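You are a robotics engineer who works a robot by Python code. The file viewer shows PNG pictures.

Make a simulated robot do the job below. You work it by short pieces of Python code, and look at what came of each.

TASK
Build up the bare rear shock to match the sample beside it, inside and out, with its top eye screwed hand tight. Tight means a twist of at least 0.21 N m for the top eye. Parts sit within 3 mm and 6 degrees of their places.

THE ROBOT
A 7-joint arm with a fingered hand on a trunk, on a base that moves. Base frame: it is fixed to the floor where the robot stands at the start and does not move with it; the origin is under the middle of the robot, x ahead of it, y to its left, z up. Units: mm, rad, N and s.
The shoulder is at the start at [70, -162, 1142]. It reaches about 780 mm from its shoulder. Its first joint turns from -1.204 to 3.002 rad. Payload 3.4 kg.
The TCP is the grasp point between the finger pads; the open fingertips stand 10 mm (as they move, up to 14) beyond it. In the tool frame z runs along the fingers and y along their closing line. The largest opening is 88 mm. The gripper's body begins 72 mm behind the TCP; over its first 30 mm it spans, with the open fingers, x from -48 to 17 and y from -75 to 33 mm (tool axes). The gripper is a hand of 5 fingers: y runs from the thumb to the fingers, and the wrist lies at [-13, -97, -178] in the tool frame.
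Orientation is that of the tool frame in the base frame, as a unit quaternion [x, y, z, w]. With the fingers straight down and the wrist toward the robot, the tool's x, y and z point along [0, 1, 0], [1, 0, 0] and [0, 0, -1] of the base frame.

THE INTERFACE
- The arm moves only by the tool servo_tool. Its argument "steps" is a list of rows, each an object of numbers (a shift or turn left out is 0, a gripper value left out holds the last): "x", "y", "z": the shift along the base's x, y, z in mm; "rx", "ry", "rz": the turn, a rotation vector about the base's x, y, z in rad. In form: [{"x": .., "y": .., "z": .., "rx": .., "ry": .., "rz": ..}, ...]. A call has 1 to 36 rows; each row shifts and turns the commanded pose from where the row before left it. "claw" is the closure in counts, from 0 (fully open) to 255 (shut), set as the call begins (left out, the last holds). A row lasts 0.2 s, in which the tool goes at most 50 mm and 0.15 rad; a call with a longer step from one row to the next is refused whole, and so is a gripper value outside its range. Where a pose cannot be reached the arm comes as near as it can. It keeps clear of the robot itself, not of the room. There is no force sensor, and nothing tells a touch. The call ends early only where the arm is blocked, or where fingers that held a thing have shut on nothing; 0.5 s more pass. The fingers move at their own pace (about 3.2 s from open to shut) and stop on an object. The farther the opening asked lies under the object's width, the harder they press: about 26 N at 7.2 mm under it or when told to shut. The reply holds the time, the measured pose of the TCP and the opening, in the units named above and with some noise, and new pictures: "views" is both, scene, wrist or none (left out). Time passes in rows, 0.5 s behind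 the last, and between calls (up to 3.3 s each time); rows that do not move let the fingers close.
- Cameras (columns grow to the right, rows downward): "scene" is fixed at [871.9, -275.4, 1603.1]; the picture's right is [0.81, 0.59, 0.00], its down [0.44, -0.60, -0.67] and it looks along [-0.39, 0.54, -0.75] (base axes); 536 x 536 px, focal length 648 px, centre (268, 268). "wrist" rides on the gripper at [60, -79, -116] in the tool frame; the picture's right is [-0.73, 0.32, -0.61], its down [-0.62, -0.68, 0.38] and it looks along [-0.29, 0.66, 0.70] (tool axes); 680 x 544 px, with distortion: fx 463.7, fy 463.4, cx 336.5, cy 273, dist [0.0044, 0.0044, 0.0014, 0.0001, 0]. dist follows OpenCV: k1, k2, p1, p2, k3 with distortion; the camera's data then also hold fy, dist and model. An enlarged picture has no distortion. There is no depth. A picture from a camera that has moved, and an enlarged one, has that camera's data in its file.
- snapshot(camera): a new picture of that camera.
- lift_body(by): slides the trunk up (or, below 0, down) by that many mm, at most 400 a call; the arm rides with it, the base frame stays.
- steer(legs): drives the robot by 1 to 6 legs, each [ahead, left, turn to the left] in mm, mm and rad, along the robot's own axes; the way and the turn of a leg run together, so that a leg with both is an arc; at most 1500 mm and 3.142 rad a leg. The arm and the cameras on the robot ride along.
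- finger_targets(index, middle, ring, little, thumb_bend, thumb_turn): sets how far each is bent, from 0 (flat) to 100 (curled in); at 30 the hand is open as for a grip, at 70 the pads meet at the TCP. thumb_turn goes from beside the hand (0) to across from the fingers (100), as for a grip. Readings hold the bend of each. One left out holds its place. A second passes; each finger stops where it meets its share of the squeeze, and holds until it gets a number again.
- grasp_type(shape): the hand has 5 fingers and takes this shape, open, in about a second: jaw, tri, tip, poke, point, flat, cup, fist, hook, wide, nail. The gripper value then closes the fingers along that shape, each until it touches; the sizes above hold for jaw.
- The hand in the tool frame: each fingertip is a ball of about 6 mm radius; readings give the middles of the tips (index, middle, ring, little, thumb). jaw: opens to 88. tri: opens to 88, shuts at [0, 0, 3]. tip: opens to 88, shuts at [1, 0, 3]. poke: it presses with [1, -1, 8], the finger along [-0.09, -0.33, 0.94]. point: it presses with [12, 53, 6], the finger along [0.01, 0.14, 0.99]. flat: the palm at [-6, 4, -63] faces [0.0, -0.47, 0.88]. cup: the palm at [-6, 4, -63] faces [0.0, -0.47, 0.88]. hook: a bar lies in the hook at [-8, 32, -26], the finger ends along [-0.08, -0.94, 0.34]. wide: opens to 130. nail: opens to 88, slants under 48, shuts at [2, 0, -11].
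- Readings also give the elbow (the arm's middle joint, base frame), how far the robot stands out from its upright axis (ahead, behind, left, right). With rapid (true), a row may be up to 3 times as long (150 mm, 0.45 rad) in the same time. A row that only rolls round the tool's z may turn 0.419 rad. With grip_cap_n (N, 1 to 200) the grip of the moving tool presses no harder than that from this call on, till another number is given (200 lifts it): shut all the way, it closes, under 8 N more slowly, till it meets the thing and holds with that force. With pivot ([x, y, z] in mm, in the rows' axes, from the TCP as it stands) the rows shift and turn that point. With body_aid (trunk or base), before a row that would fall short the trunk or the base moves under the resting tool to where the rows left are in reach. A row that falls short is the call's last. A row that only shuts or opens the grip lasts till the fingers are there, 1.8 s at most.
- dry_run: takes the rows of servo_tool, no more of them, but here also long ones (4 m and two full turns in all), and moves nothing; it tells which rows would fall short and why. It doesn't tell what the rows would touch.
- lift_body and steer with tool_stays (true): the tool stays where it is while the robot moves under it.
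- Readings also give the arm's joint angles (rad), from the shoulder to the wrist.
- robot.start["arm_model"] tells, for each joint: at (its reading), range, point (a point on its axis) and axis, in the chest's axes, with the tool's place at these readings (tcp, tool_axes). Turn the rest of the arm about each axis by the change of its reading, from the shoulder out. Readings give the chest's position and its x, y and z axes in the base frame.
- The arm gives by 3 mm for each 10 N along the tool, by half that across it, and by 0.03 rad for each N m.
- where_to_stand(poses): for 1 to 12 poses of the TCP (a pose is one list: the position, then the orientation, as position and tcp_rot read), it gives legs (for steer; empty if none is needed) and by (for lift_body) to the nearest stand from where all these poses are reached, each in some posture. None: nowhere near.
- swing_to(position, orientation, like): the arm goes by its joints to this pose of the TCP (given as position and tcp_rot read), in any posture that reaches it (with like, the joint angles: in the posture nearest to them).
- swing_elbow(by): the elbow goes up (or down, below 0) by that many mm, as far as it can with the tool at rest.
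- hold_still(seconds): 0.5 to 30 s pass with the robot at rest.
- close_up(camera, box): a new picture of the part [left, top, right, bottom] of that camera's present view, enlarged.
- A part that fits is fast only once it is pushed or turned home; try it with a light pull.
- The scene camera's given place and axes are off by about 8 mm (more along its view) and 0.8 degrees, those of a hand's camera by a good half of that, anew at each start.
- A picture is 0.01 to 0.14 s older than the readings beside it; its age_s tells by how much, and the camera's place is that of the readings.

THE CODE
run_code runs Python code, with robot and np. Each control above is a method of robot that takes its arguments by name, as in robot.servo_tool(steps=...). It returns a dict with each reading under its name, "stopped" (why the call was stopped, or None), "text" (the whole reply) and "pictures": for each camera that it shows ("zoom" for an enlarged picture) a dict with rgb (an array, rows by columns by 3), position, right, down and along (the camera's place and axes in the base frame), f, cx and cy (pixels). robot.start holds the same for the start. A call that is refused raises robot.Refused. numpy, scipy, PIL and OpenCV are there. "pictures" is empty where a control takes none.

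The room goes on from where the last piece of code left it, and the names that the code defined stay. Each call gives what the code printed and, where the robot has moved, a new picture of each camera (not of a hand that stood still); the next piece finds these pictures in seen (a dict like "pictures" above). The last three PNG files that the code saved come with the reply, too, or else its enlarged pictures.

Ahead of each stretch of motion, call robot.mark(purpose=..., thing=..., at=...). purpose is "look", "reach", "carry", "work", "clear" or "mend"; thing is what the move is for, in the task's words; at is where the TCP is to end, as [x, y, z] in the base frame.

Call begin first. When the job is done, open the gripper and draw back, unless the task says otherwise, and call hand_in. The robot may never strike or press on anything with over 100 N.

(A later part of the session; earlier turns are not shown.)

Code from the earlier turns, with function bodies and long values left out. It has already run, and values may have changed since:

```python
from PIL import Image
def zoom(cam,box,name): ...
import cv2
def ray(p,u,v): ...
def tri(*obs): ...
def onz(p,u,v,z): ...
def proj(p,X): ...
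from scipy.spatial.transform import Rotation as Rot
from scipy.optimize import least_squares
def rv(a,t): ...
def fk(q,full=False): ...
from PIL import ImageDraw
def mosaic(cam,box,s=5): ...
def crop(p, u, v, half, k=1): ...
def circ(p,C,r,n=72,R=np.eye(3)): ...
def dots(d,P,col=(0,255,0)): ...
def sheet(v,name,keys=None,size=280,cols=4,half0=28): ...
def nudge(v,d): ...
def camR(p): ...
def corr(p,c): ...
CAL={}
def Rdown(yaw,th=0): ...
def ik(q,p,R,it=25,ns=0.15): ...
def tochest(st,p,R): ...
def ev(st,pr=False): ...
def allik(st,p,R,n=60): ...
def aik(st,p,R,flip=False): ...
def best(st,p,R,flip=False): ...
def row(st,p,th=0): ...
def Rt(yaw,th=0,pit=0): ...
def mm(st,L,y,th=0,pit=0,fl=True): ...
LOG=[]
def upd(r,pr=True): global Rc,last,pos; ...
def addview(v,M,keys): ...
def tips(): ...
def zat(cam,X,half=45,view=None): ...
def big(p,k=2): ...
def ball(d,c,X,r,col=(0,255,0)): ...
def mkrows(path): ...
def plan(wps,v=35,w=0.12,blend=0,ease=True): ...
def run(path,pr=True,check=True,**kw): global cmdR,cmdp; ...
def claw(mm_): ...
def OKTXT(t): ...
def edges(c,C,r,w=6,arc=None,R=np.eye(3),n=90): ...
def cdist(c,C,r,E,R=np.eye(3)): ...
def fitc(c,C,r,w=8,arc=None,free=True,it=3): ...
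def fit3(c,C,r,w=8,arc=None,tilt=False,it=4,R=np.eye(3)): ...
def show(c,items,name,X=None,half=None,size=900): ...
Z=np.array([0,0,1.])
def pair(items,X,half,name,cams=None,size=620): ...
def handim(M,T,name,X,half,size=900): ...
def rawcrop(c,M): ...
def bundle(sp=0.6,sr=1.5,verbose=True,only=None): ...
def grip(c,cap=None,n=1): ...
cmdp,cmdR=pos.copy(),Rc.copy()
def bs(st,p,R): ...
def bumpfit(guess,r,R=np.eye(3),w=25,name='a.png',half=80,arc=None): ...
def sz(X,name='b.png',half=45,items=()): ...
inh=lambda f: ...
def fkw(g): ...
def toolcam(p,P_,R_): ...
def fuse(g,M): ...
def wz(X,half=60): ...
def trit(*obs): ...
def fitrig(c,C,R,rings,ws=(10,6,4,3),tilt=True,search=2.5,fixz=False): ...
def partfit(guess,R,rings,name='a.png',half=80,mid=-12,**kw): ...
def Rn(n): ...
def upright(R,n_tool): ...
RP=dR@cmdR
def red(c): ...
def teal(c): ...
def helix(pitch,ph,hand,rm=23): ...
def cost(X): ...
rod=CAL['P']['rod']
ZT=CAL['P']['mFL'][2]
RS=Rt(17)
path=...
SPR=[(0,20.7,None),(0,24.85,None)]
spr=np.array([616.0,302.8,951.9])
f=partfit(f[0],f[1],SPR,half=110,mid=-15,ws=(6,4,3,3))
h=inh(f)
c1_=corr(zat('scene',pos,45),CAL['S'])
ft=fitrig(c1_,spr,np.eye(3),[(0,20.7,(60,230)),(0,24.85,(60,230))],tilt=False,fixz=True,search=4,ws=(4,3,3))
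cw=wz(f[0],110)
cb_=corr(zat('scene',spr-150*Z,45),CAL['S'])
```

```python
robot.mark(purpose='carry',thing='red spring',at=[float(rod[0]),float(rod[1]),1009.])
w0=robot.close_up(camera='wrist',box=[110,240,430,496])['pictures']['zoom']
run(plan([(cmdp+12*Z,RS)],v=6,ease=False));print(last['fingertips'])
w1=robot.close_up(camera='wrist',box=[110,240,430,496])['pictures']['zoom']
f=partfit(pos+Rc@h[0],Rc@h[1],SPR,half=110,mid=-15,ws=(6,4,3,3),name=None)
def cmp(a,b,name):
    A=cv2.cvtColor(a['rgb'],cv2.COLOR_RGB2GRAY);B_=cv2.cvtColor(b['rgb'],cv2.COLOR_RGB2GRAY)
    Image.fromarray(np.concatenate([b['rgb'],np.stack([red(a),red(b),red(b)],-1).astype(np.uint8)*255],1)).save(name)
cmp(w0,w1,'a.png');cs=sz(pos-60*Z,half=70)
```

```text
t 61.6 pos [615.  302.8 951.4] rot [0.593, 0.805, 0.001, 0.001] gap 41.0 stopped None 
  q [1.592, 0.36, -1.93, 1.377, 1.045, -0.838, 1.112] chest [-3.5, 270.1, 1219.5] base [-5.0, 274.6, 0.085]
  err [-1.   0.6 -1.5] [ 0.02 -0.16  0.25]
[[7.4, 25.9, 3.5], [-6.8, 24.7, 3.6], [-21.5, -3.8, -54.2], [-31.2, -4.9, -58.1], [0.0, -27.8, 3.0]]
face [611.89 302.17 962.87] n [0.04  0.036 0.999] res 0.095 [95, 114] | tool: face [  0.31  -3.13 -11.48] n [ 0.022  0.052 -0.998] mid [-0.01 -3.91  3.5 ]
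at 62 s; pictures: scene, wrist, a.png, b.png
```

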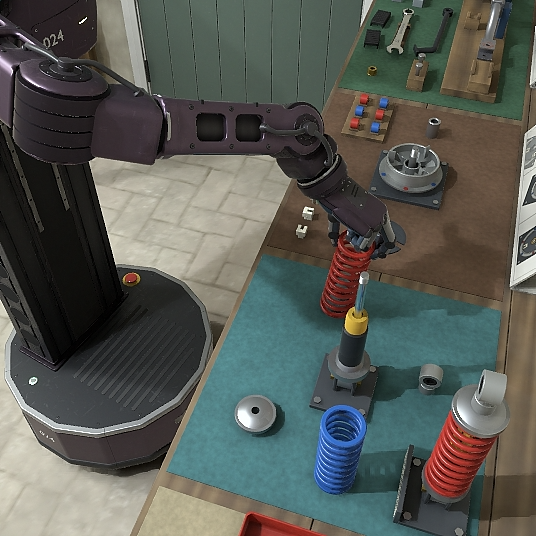

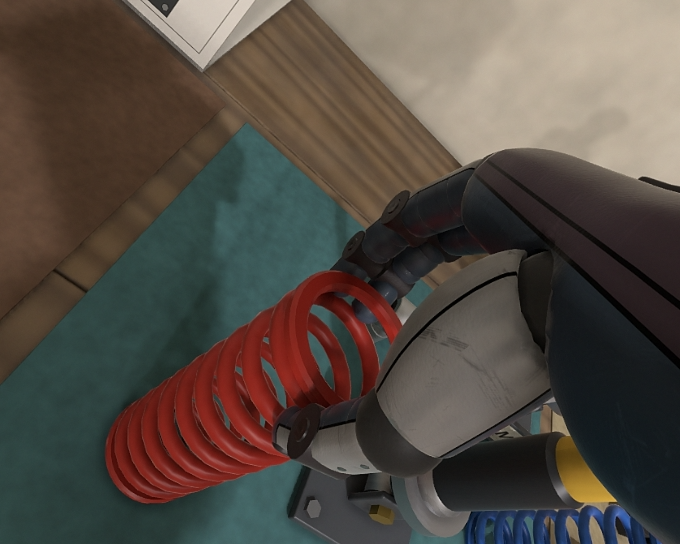

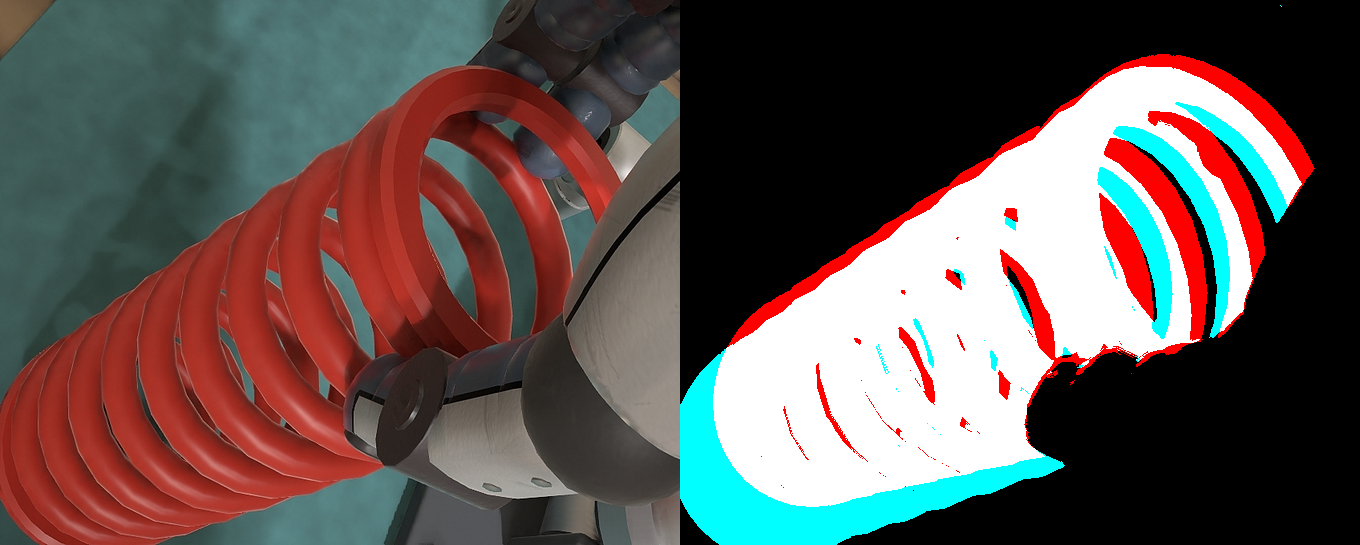

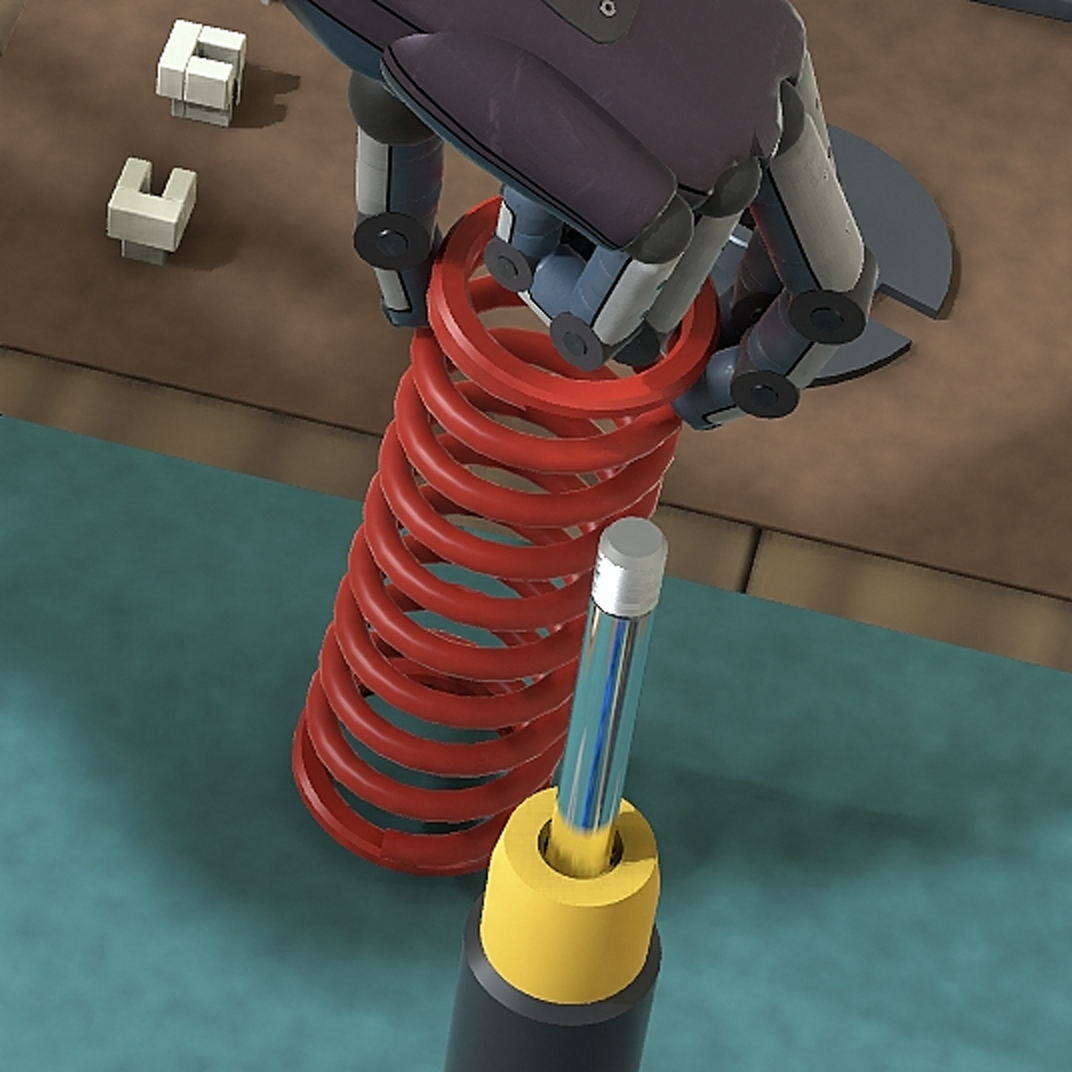

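```python
from scipy.spatial import cKDTree
_z=np.linspace(-146.5,-3.5,2600);_a=np.radians(15)+2*np.pi*(_z+15)/15.9;_b=np.linspace(0,2*np.pi,300)
SM=np.r_[np.c_[22.75*np.cos(_a),22.75*np.sin(_a),_z],np.c_[22.75*np.cos(_b),22.75*np.sin(_b),0*_b-3.1],np.c_[22.75*np.cos(_b),22.75*np.sin(_b),0*_b-146.9]]
def springfit(C,R,name='a.png',starts=None):
    cams=[corr(zat('scene',C-75*R[:,2],75),CAL['S']),corr(toolcam(robot.close_up(camera='wrist',box=[70,240,440,536])['pictures']['zoom'],pos,Rc),CAL['W'])]
    Bs=[]
    for c in cams:
        a=c['rgb'].astype(np.float32);m=((a[...,0]>1.9*a[...,1])&(a[...,0]>1.9*a[...,2])&(a[...,0]>45)).astype(np.uint8)
        m=cv2.morphologyEx(m,cv2.MORPH_OPEN,np.ones((5,5),np.uint8))
        e=np.argwhere((m>0)&(cv2.erode(m,np.array([[0,1,0],[1,1,1],[0,1,0]],np.uint8))==0))[:,::-1]+0.5;Bs.append(e[::max(1,len(e)//700)])
    def model(x):
        Rr=Rot.from_rotvec(x[3:]/100).as_matrix()@R;return x[:3],Rr
    def res(x):
        Cc,Rr=model(x);X=Cc+SM@Rr.T;o=[]
        for c,b in zip(cams,Bs):
            dd,i=cKDTree(proj(c,X)).query(b);dd=(dd+0.5)*((X[i]-c['position'])@c['along'])/c['f']
            rr=np.linalg.norm(X[i]-c['position'],axis=1)/((X[i]-c['position'])@c['along'])
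            e=dd-3.5*np.sqrt(rr);o.append(np.where(e>0,e,0.3*np.maximum(e,-1)))
        return np.concatenate(o)
    S=[least_squares(res,np.r_[C,s0],loss='soft_l1',f_scale=0.3,diff_step=None,x_scale=1.0,max_nfev=60) for s0 in (starts or [[0,0,0.]])]
    s=min(S,key=lambda s:s.cost);Cc,Rr=model(s.x);im=Image.new('RGB',(536+680,545))
    for i,c in enumerate(cams):
        I=Image.fromarray(c['rgb']);dots(ImageDraw.Draw(I),proj(c,Cc+SM[::6]@Rr.T));im.paste(I,(536*i,0))
    im.save(name)
    print('top',Cc.round(1),'n',Rr[:,2],'bottom',(Cc-150*Rr[:,2]).round(1),'rms',np.sqrt(np.mean(s.fun**2)).round(2),'| tool',(Rc.T@(Cc-pos)).round(1),Rc.T@Rr[:,2])
    return Cc,Rr
f=springfit(f[0],Rot.from_rotvec([-0.03,0.09,0]).as_matrix())
grip(claw(33),12,1)
f=springfit(f[0],f[1]);h=inh(f);cs=sz(pos,half=36)
```

```text
top [615.7 301.3 961.3] n [0.114 0.014 0.993] bottom [598.6 299.1 812.3] rms 0.25 | tool [-1.7  0.2 -9.9] [-0.02   0.116 -0.993]
t 62.4 pos [615.1 302.8 951.3] rot [0.593, 0.805, 0.001, 0.001] gap 38.6 stopped None 
  q [1.592, 0.36, -1.93, 1.377, 1.045, -0.838, 1.112] chest [-3.5, 270.2, 1219.5] base [-5.0, 274.6, 0.085]
  tips [[7.7, 24.6, 2.9], [-6.8, 24.7, 3.6], [-21.5, -3.8, -54.2], [-31.2, -4.9, -58.1], [-0.1, -26.1, 2.1]] [52.0, 53.0, 100.0, 100.0, 51.0, 100.0]
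top [616.4 300.7 961.7] n [0.132 0.02  0.991] bottom [596.6 297.7 813. ] rms 0.26 | tool [ -2.4   0.6 -10.4] [-0.02   0.134 -0.991]
at 62 s; pictures: scene, wrist, a.png, b.png
```

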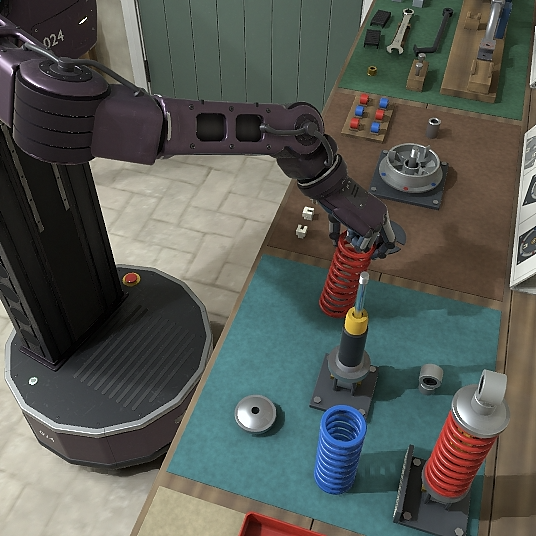

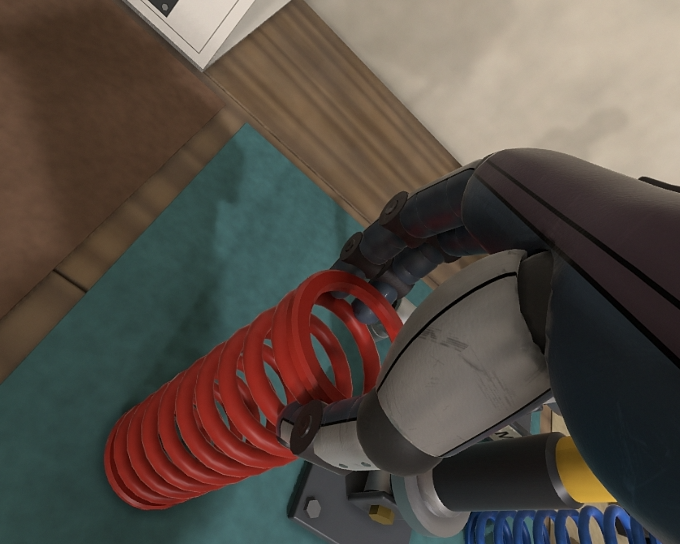

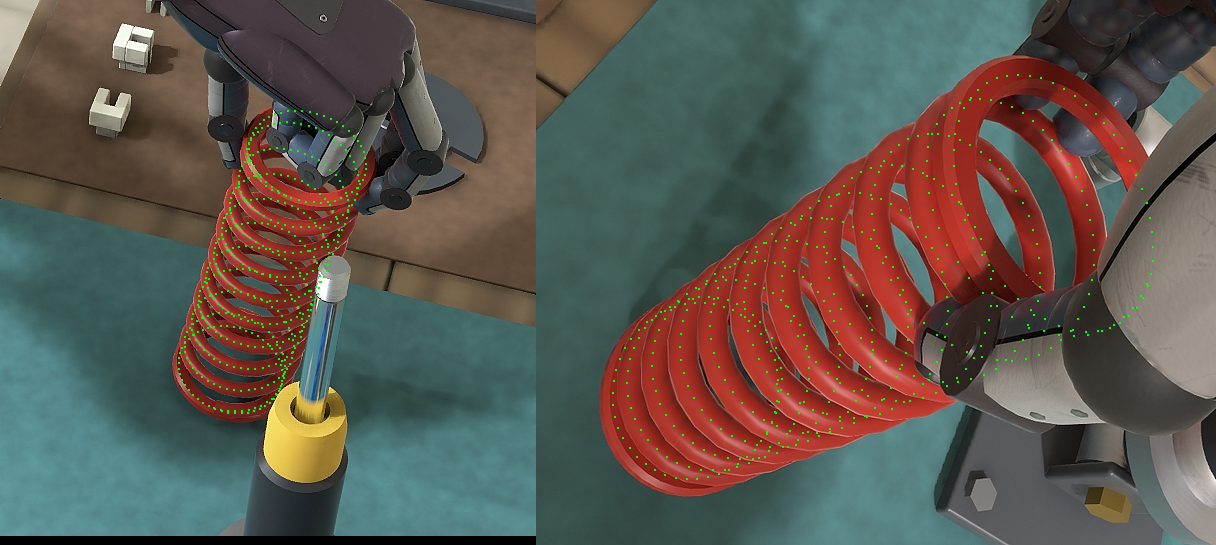

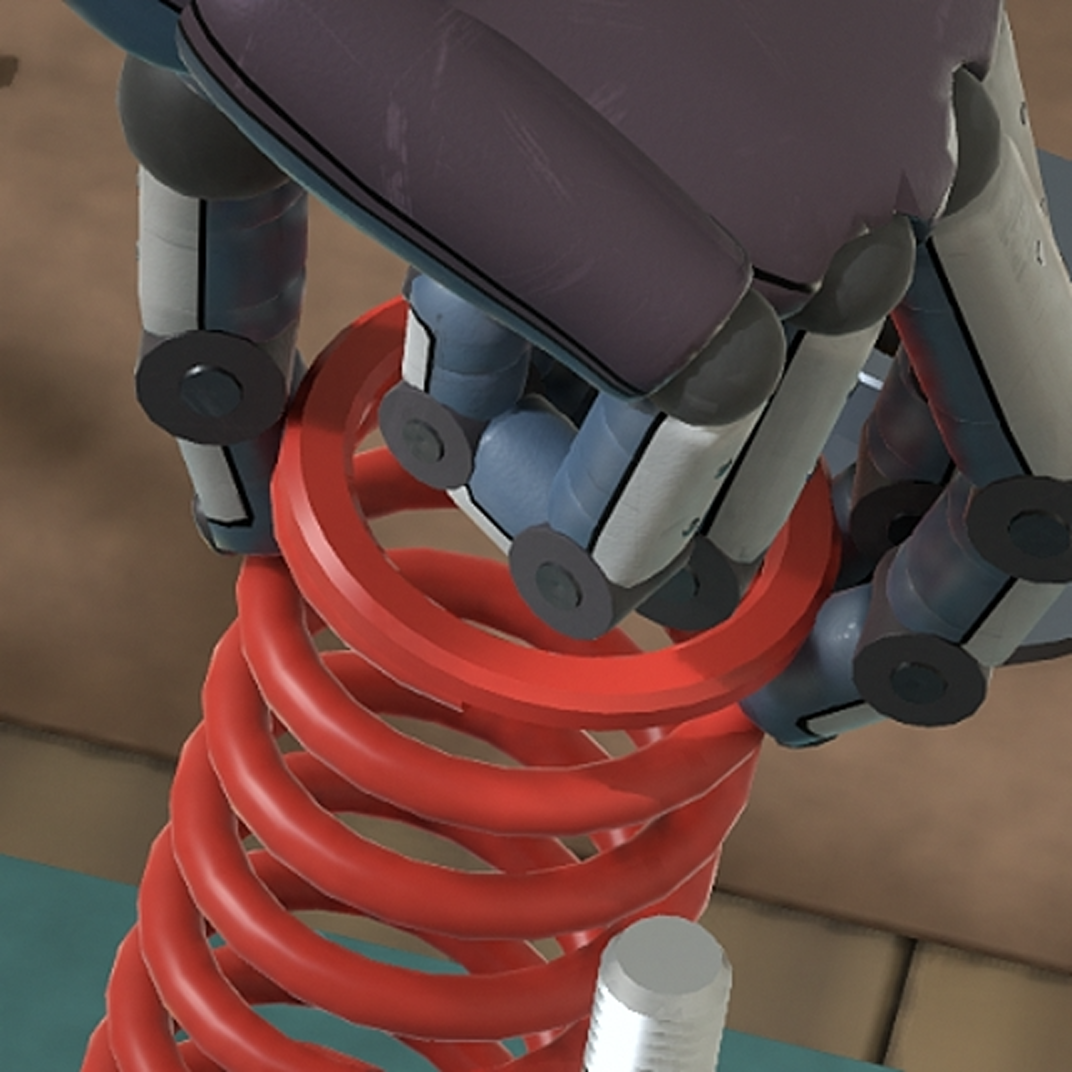

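```python
RS2=upright(RS,h[1][:,2]);o=RS2@h[0]
path=plan([(np.array([616,300,1090])-o,RS2),(np.array([632,272,1205])-o,RS2),(np.array([662,220,1220])-o,RS2),(rod+160*Z-o,RS2)],v=26,blend=2)
print(len(path));run(path);print(last['fingertips'])
f=springfit(pos+Rc@h[0],Rc@h[1]);print(rod)
```

```text
16
t 66.2 pos [ 682.   188.6 1198.6] rot [0.593, 0.802, 0.045, 0.048] gap 38.5 stopped None 
  q [1.922, 0.541, -1.7, 1.141, 1.485, -1.035, 0.447] chest [-2.7, 270.5, 1219.6] base [-5.0, 274.6, 0.085]
  err [-0.9  0.7  0.7] [-0.26  0.24  0.03]
[[7.7, 24.6, 2.9], [-6.8, 24.7, 3.6], [-20.6, -2.7, -54.7], [-30.5, -4.1, -59.2], [-0.1, -26.1, 2.1]]
top [ 681.6  186.5 1208.8] n [0.009 0.002 1.   ] bottom [ 680.3  186.1 1058.8] rms 0.28 | tool [ -2.2   0.4 -10.2] [-0.024  0.139 -0.99 ]
[ 682.765  185.561 1048.312]
at 66 s; pictures: scene, wrist, a.png
```

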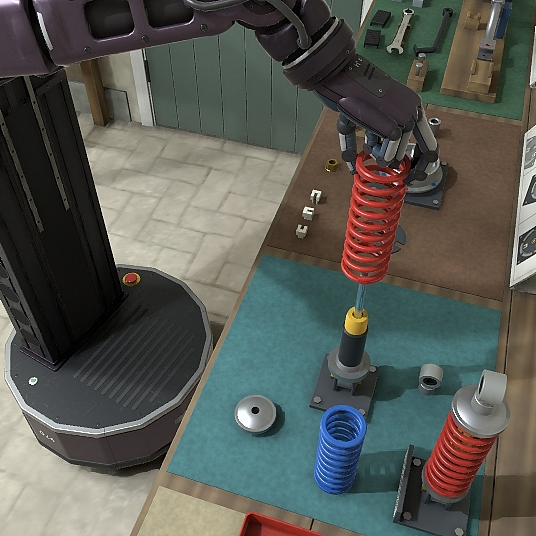

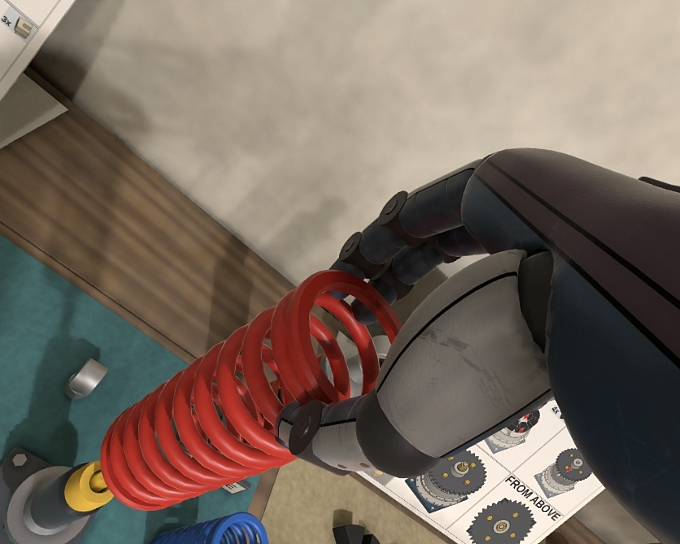

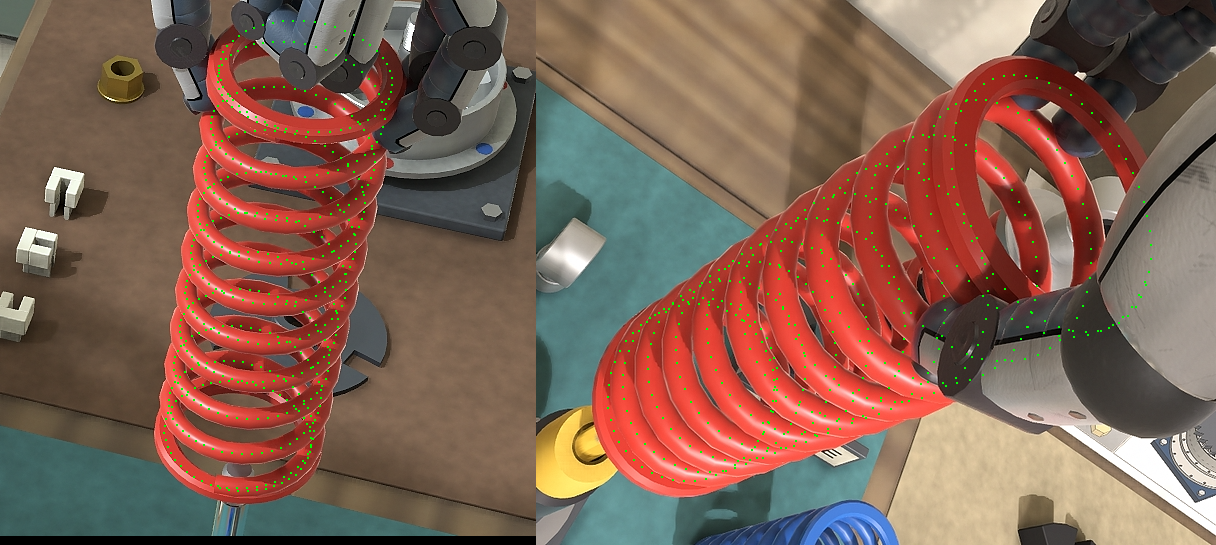

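```python
def align(f,top):
    dR=Rot.from_rotvec(np.cross(f[1][:,2],Z)).as_matrix()
    off=f[0]-pos
    return cmdp+off+(np.array(top)-f[0])-dR@off,dR@cmdR
h=inh(f);p1,R1_=align(f,[rod[0],rod[1],1180])
run(plan([(p1,R1_),(p1-142*Z,R1_)],v=18))
f=springfit(pos+Rc@h[0],Rc@h[1]);print(last['fingertips'])
```

```text
t 69.0 pos [ 682.7  188.  1026.6] rot [0.593, 0.802, 0.053, 0.052] gap 38.5 stopped None 
  q [1.656, 0.597, -1.84, 1.292, 1.171, -0.719, 0.737] chest [-2.6, 270.3, 1219.3] base [-5.0, 274.6, 0.085]
  err [-1.4  1.  -0.5] [ 0.07 -0.15  0.05]
top [ 682.7  186.5 1036.6] n [-0.001  0.002  1.   ] bottom [682.9 186.1 886.6] rms 0.5 | tool [ -1.7   1.1 -10. ] [-0.018  0.146 -0.989]
[[7.7, 24.6, 2.9], [-6.8, 24.7, 3.6], [-20.6, -2.7, -54.7], [-30.5, -4.1, -59.2], [-0.1, -26.1, 2.1]]
at 69 s; pictures: scene, wrist, a.png
```

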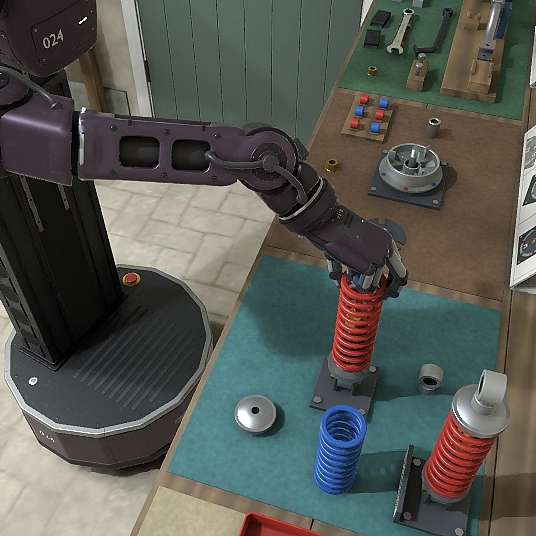

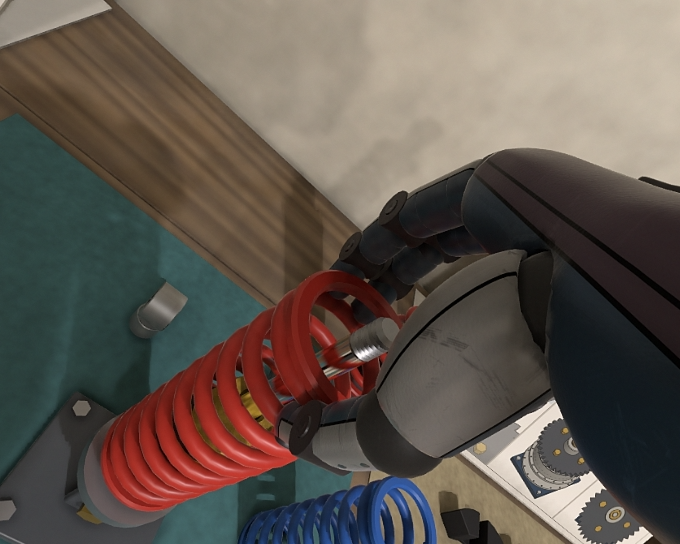

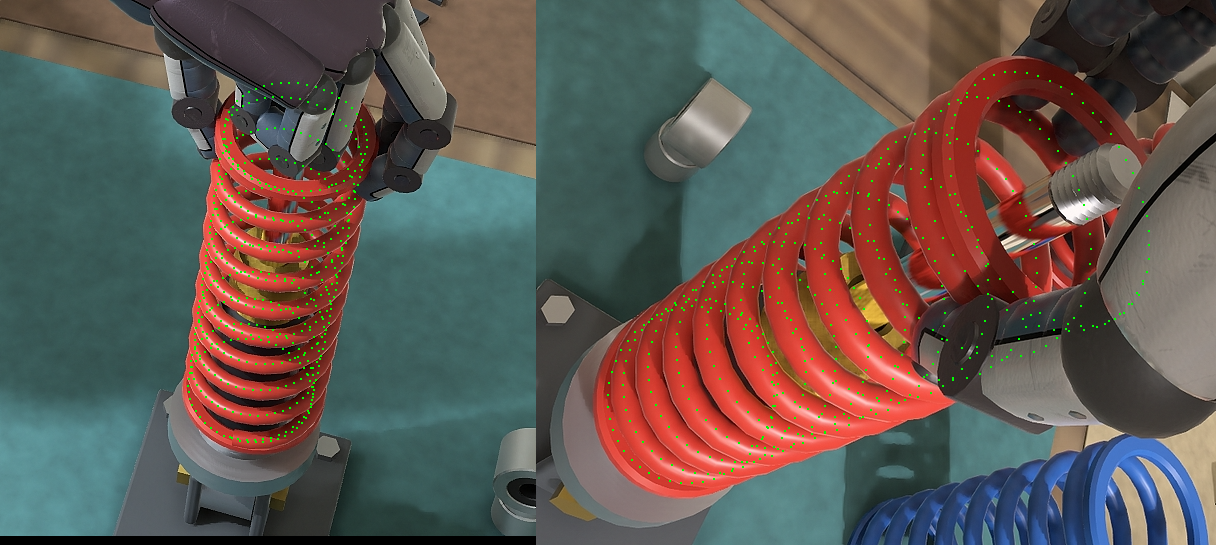

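```python
run([(cmdp+[0,-0.6,-d_],cmdR) for d_ in(3,7,11,13.5,14.6)])
f=springfit(pos+Rc@h[0],Rc@h[1])
robot.mark(purpose='clear',thing='red spring',at=[683,180,1062])
grip(claw(74))
f=springfit(f[0],f[1])
ff=partfit(f[0],np.eye(3),SPR,half=110,mid=-15,ws=(5,4,3,3),name=None)
cs=sz(rod-165*Z)
cap=CAL['P']['cap']
for v in('S0','W0','W1','W3'):
    c=CAL['cams'][v];print(v,[(a[0].round(2),round(a[1],2),round(a[2],3)) for a in (fitc(c,cap-dz*Z,r_,w=4) for dz,r_ in((0,5.5),(6,24),(6,27.3)))])
```

```text
t 70.5 pos [ 683.5  186.6 1012.1] rot [0.593, 0.802, 0.053, 0.052] gap 38.5 stopped None 
  q [1.628, 0.595, -1.84, 1.283, 1.147, -0.698, 0.747] chest [-2.7, 270.3, 1219.3] base [-5.0, 274.6, 0.085]
  err [-0.6  0.2 -0.4] [ 0.07 -0.15  0.05]
top [ 682.7  184.5 1022.4] n [-0.006 -0.005  1.   ] bottom [683.6 185.2 872.4] rms 0.39 | tool [ -2.    0.1 -10.3] [-0.023  0.139 -0.99 ]
t 72.0 pos [ 683.3  186.6 1011.8] rot [0.593, 0.802, 0.054, 0.053] gap 73.5 stopped None 
  q [1.627, 0.595, -1.84, 1.281, 1.145, -0.696, 0.747] chest [-4.0, 269.8, 1219.2] base [-5.0, 274.6, 0.085]
  tips [[6.3, 43.7, 3.5], [-7.2, 43.1, 2.9], [-21.3, -5.9, -46.7], [-30.7, -5.8, -53.2], [0.5, -44.2, 2.5]] [37.0, 36.0, 96.0, 97.0, 37.0, 98.0]
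top [ 684.1  184.4 1021.5] n [ 0.005 -0.004  1.   ] bottom [683.4 185.  871.5] rms 0.37 | tool [-2.6  1.6 -9.6] [-0.026  0.153 -0.988]
face [ 685.22  184.82 1020.02] n [-0.01  -0.008  1.   ] res 0.064 [128, 124] | tool: face [-2.44  2.53 -7.88] n [-0.026  0.137 -0.99 ] mid [-2.05  0.46  6.97]
S0 [(array([609.05,  74.07, 824.29]), np.float64(5.53), 0.002), (array([609.04,  74.05, 818.29]), np.float64(23.95), 0.004), (array([609.34,  73.64, 818.29]), np.float64(27.83), 0.061)]
W0 [(array([609.06,  74.02, 824.29]), np.float64(5.53), 0.001), (array([609.04,  74.01, 818.29]), np.float64(23.94), 0.003), (array([608.5 ,  74.23, 818.29]), np.float64(27.86), 0.071)]
W1 [(array([608.99,  74.06, 824.29]), np.float64(5.54), 0.001), (array([608.97,  74.04, 818.29]), np.float64(23.95), 0.056), (array([608.98,  73.99, 818.29]), np.float64(27.38), 0.07)]
W3 [(array([609.02,  74.04, 824.29]), np.float64(5.54), 0.0), (array([609.01,  74.05, 818.29]), np.float64(23.93), 0.007), (array([609.03,  74.  , 818.29]), np.float64(27.36), 0.051)]
at 72 s; pictures: scene, wrist, a.png, b.png
```

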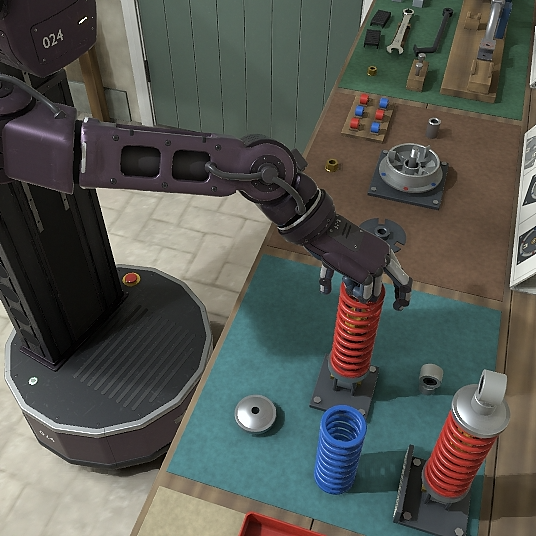

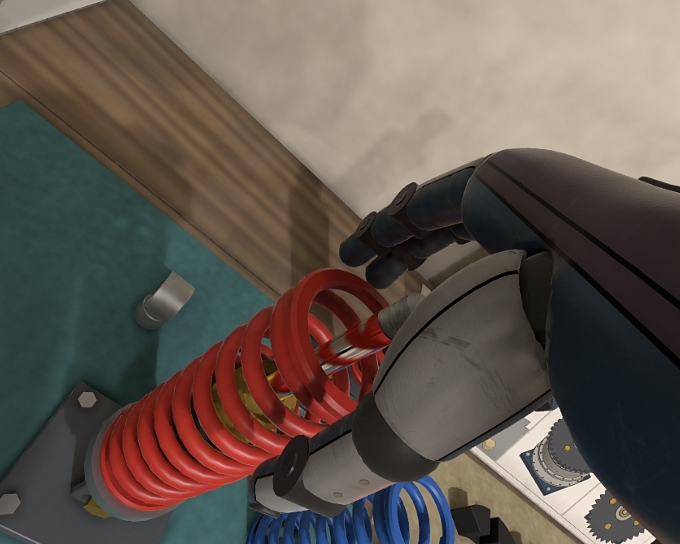

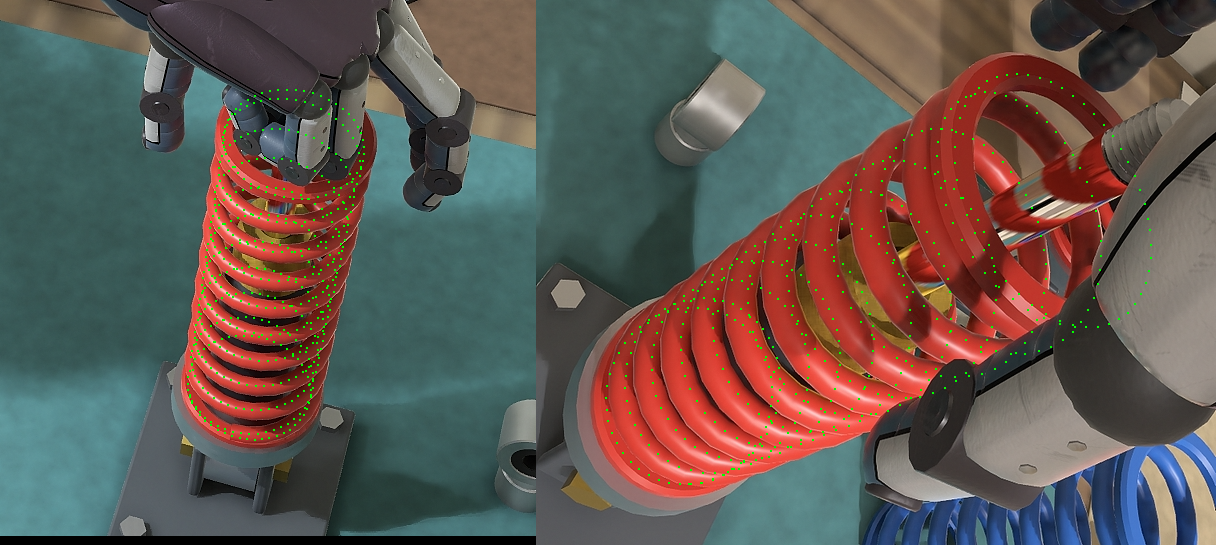

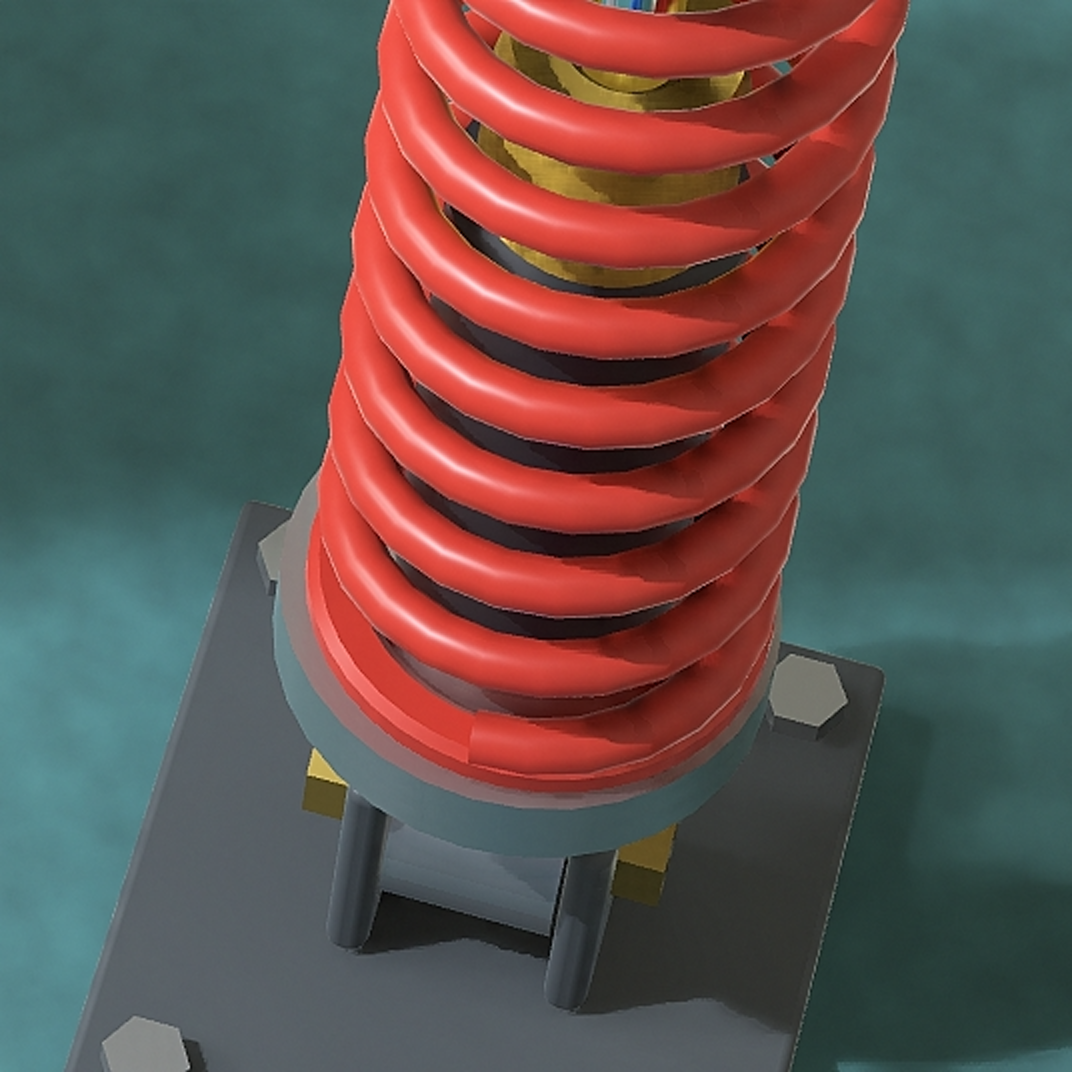

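```python
CAPR=[(0,5.535,None),(-6,23.94,None)]
RCp=Rt(17)
tgt=np.array([cap[0],cap[1],ZT+13.2])
robot.mark(purpose='reach',thing='spring cap',at=list(map(float,tgt)))
path=plan([(cmdp+[0,-3,56],cmdR),([622,95,1045],RCp),(tgt+90*Z,RCp),(tgt+14*Z,RCp)],v=32,blend=1)+[(tgt+7*Z,RCp),(tgt+2*Z,RCp),(tgt,RCp)]
print(np.array([p for p,_ in path[:6]]).round())
run(path);print(last['fingertips'])
f=partfit(cap,np.eye(3),CAPR,half=115,mid=-11,ws=(6,4,3,3));cs=sz(pos)
```

```text
[[ 684.  186. 1025.]
 [ 684.  184. 1044.]
 [ 678.  175. 1060.]
 [ 665.  157. 1061.]
 [ 649.  133. 1055.]
 [ 634.  111. 1047.]]
t 75.9 pos [608.   76.  815.6] rot [0.593, 0.805, -0.002, 0.001] gap 73.4 stopped None 
  q [1.297, 0.766, -1.953, 1.227, 1.087, -0.384, 0.681] chest [-3.5, 269.9, 1217.2] base [-5.0, 274.6, 0.085]
  err [-1.   2.   0.5] [-0.25  0.04  0.25]
[[6.3, 43.7, 3.5], [-7.2, 43.1, 2.9], [-21.3, -5.9, -46.7], [-30.8, -7.5, -52.0], [0.5, -44.2, 2.5]]
face [608.88  74.42 824.04] n [-0.001  0.004  1.   ] res 0.002 [180, 135] | tool: face [-1.81  0.36 -8.43] n [ 0.    -0.002 -1.   ] mid [-1.81  0.37  2.57]
at 76 s; pictures: scene, wrist, a.png, b.png
```

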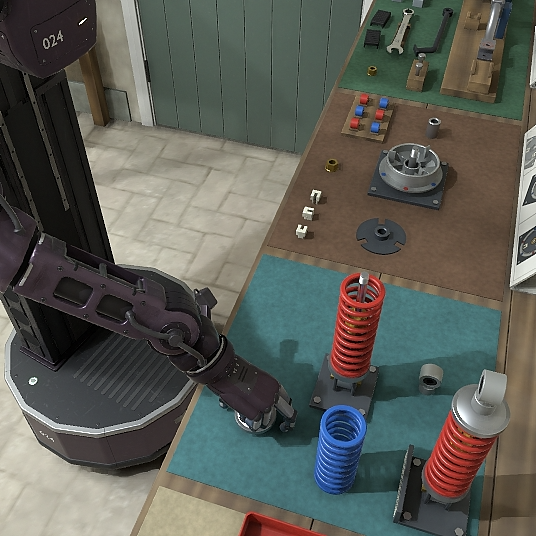

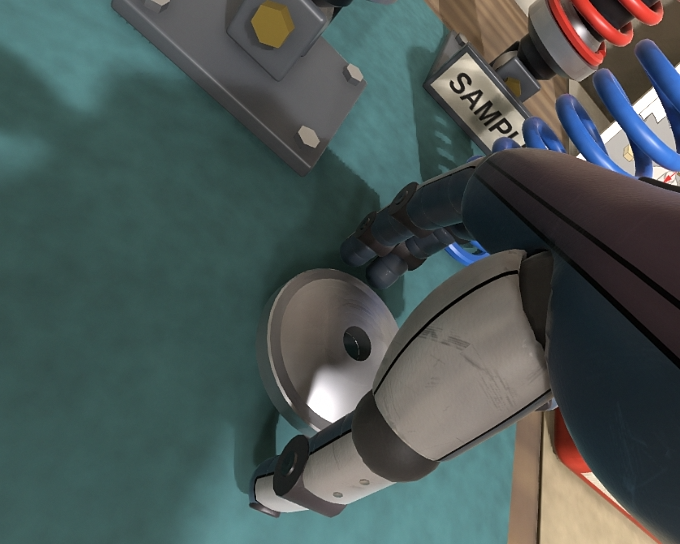

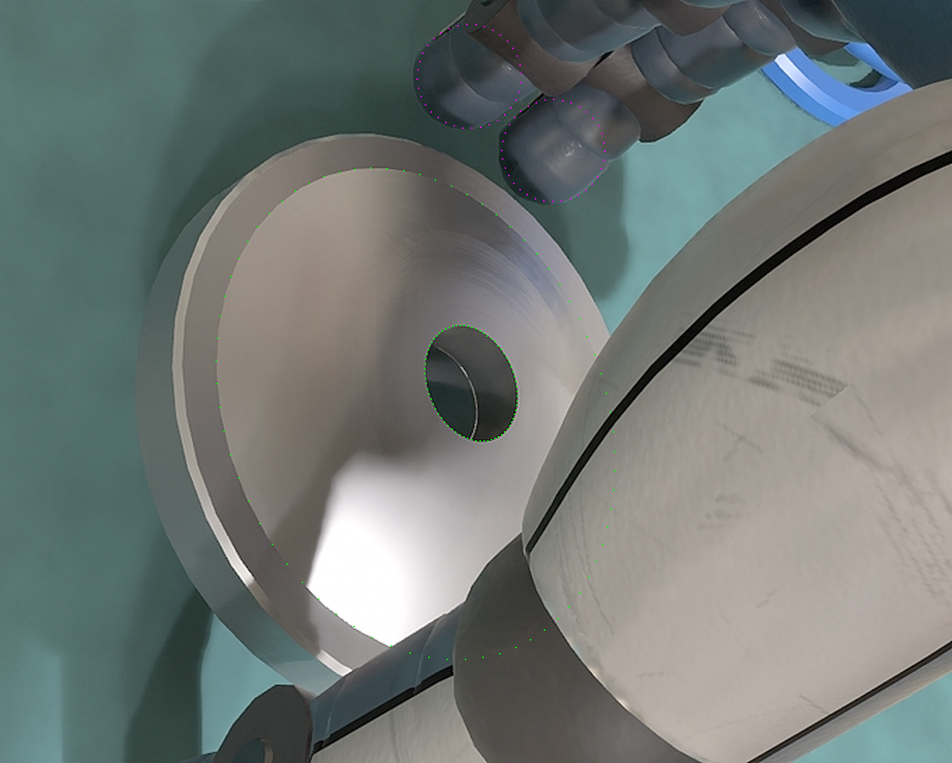

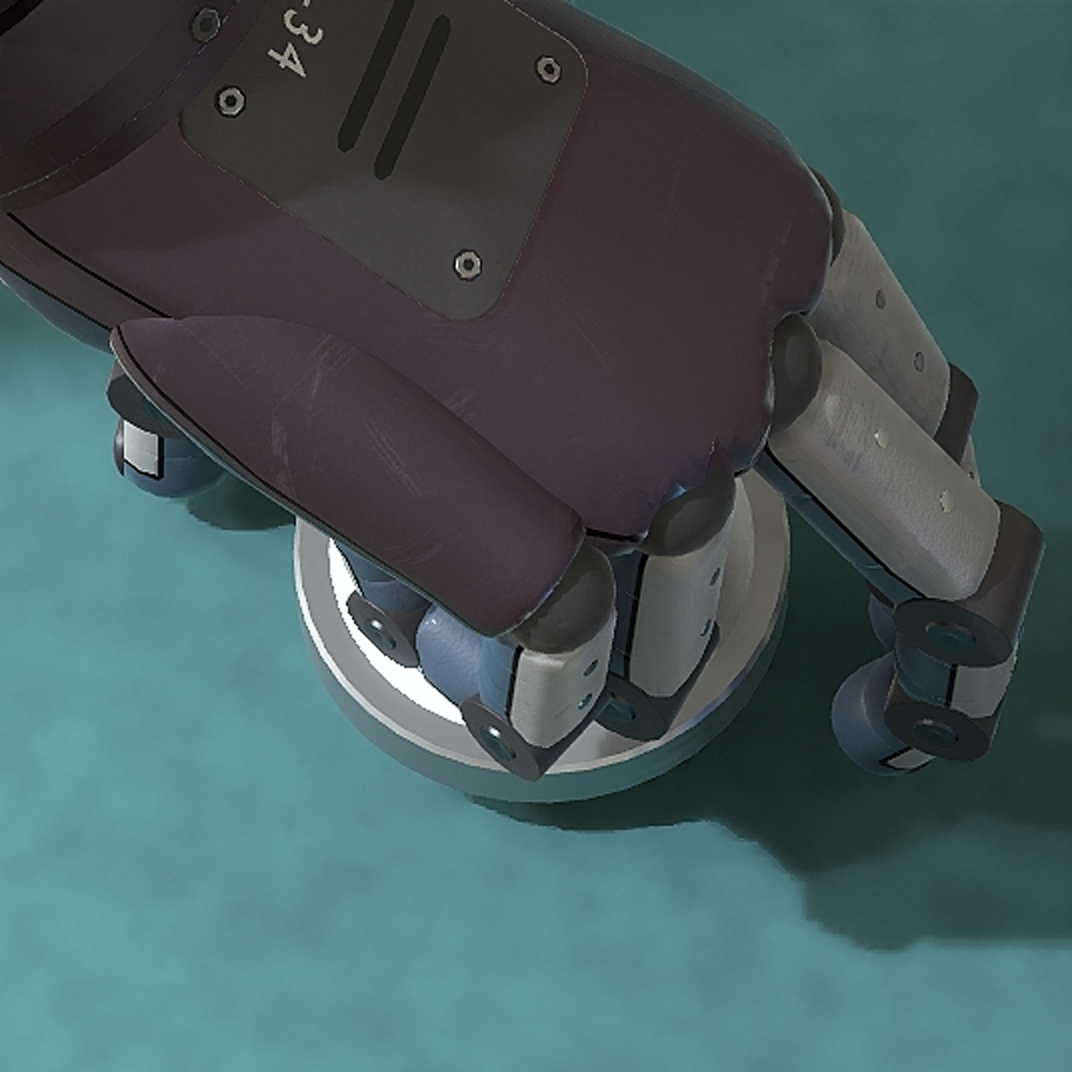

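```python
run([(cmdp+cmdR@[-1.8,0.8,1.0],cmdR)],claw=claw(64))
f=partfit(f[0],f[1],CAPR,half=115,mid=-11,ws=(6,4,3,3),name=None)
grip(claw(44),8,2)
f=partfit(f[0],f[1],CAPR,half=115,mid=-11,ws=(8,5,3,3));h=inh(f)
assert f[1][2,2]>0.995 and abs(h[0][0])<2.5
robot.mark(purpose='carry',thing='spring cap',at=[float(rod[0]),float(rod[1]),1026.])
run(plan([(cmdp+10*Z,cmdR)],v=5,ease=False));print(last['fingertips'])
f=partfit(pos+Rc@h[0],Rc@h[1],CAPR,half=115,mid=-11,ws=(8,5,3,3));cs=sz(pos)
```

```text
t 76.6 pos [609.5  73.  814.1] rot [0.593, 0.805, -0.002, 0.001] gap 65.1 stopped None 
  q [1.295, 0.761, -1.958, 1.211, 1.108, -0.374, 0.66] chest [-3.5, 269.9, 1217.2] base [-5.0, 274.6, 0.085]
  err [-0.8  0.4  0. ] [-0.25  0.04  0.25]
face [609.    73.2  824.32] n [-0.001  0.004  1.   ] res 0.004 [180, 136] | tool: face [  0.3   -0.44 -10.22] n [ 0.    -0.002 -1.   ] mid [ 0.3  -0.42  0.78]
t 78.2 pos [609.5  72.5 814.2] rot [0.593, 0.805, -0.002, 0.001] gap 49.9 stopped None 
  q [1.295, 0.763, -1.957, 1.211, 1.107, -0.374, 0.66] chest [-3.4, 269.9, 1217.2] base [-5.0, 274.6, 0.085]
  tips [[7.5, 29.9, 4.0], [-7.4, 29.7, 2.0], [-20.2, -5.9, -52.2], [-29.6, -5.7, -56.7], [-0.5, -32.5, 3.2]] [48.0, 48.0, 99.0, 100.0, 47.0, 100.0]
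face [608.15  73.25 824.39] n [0.001 0.006 1.   ] res 0.001 [180, 140] | tool: face [  1.07  -1.09 -10.2 ] n [ 0.001  0.    -1.   ] mid [ 1.06 -1.1   0.8 ]
t 79.1 pos [610.5  72.7 823.7] rot [0.593, 0.805, -0.002, 0.001] gap 49.6 stopped None 
  q [1.316, 0.777, -1.953, 1.236, 1.115, -0.394, 0.654] chest [-3.4, 269.8, 1217.2] base [-5.0, 274.6, 0.085]
  err [ 0.2  0.1 -0.4] [-0.25  0.04  0.25]
[[8.1, 30.5, 2.7], [-7.4, 29.7, 2.0], [-21.3, -5.1, -53.2], [-30.9, -6.0, -59.1], [-0.5, -32.5, 3.2]]
face [609.06  73.25 833.99] n [ 0.004 -0.019  1.   ] res 0.003 [180, 130] | tool: face [  0.91  -1.23 -10.29] n [-0.023 -0.004 -1.   ] mid [ 1.16 -1.19  0.7 ]
at 79 s; pictures: scene, wrist, a.png, b.png
```

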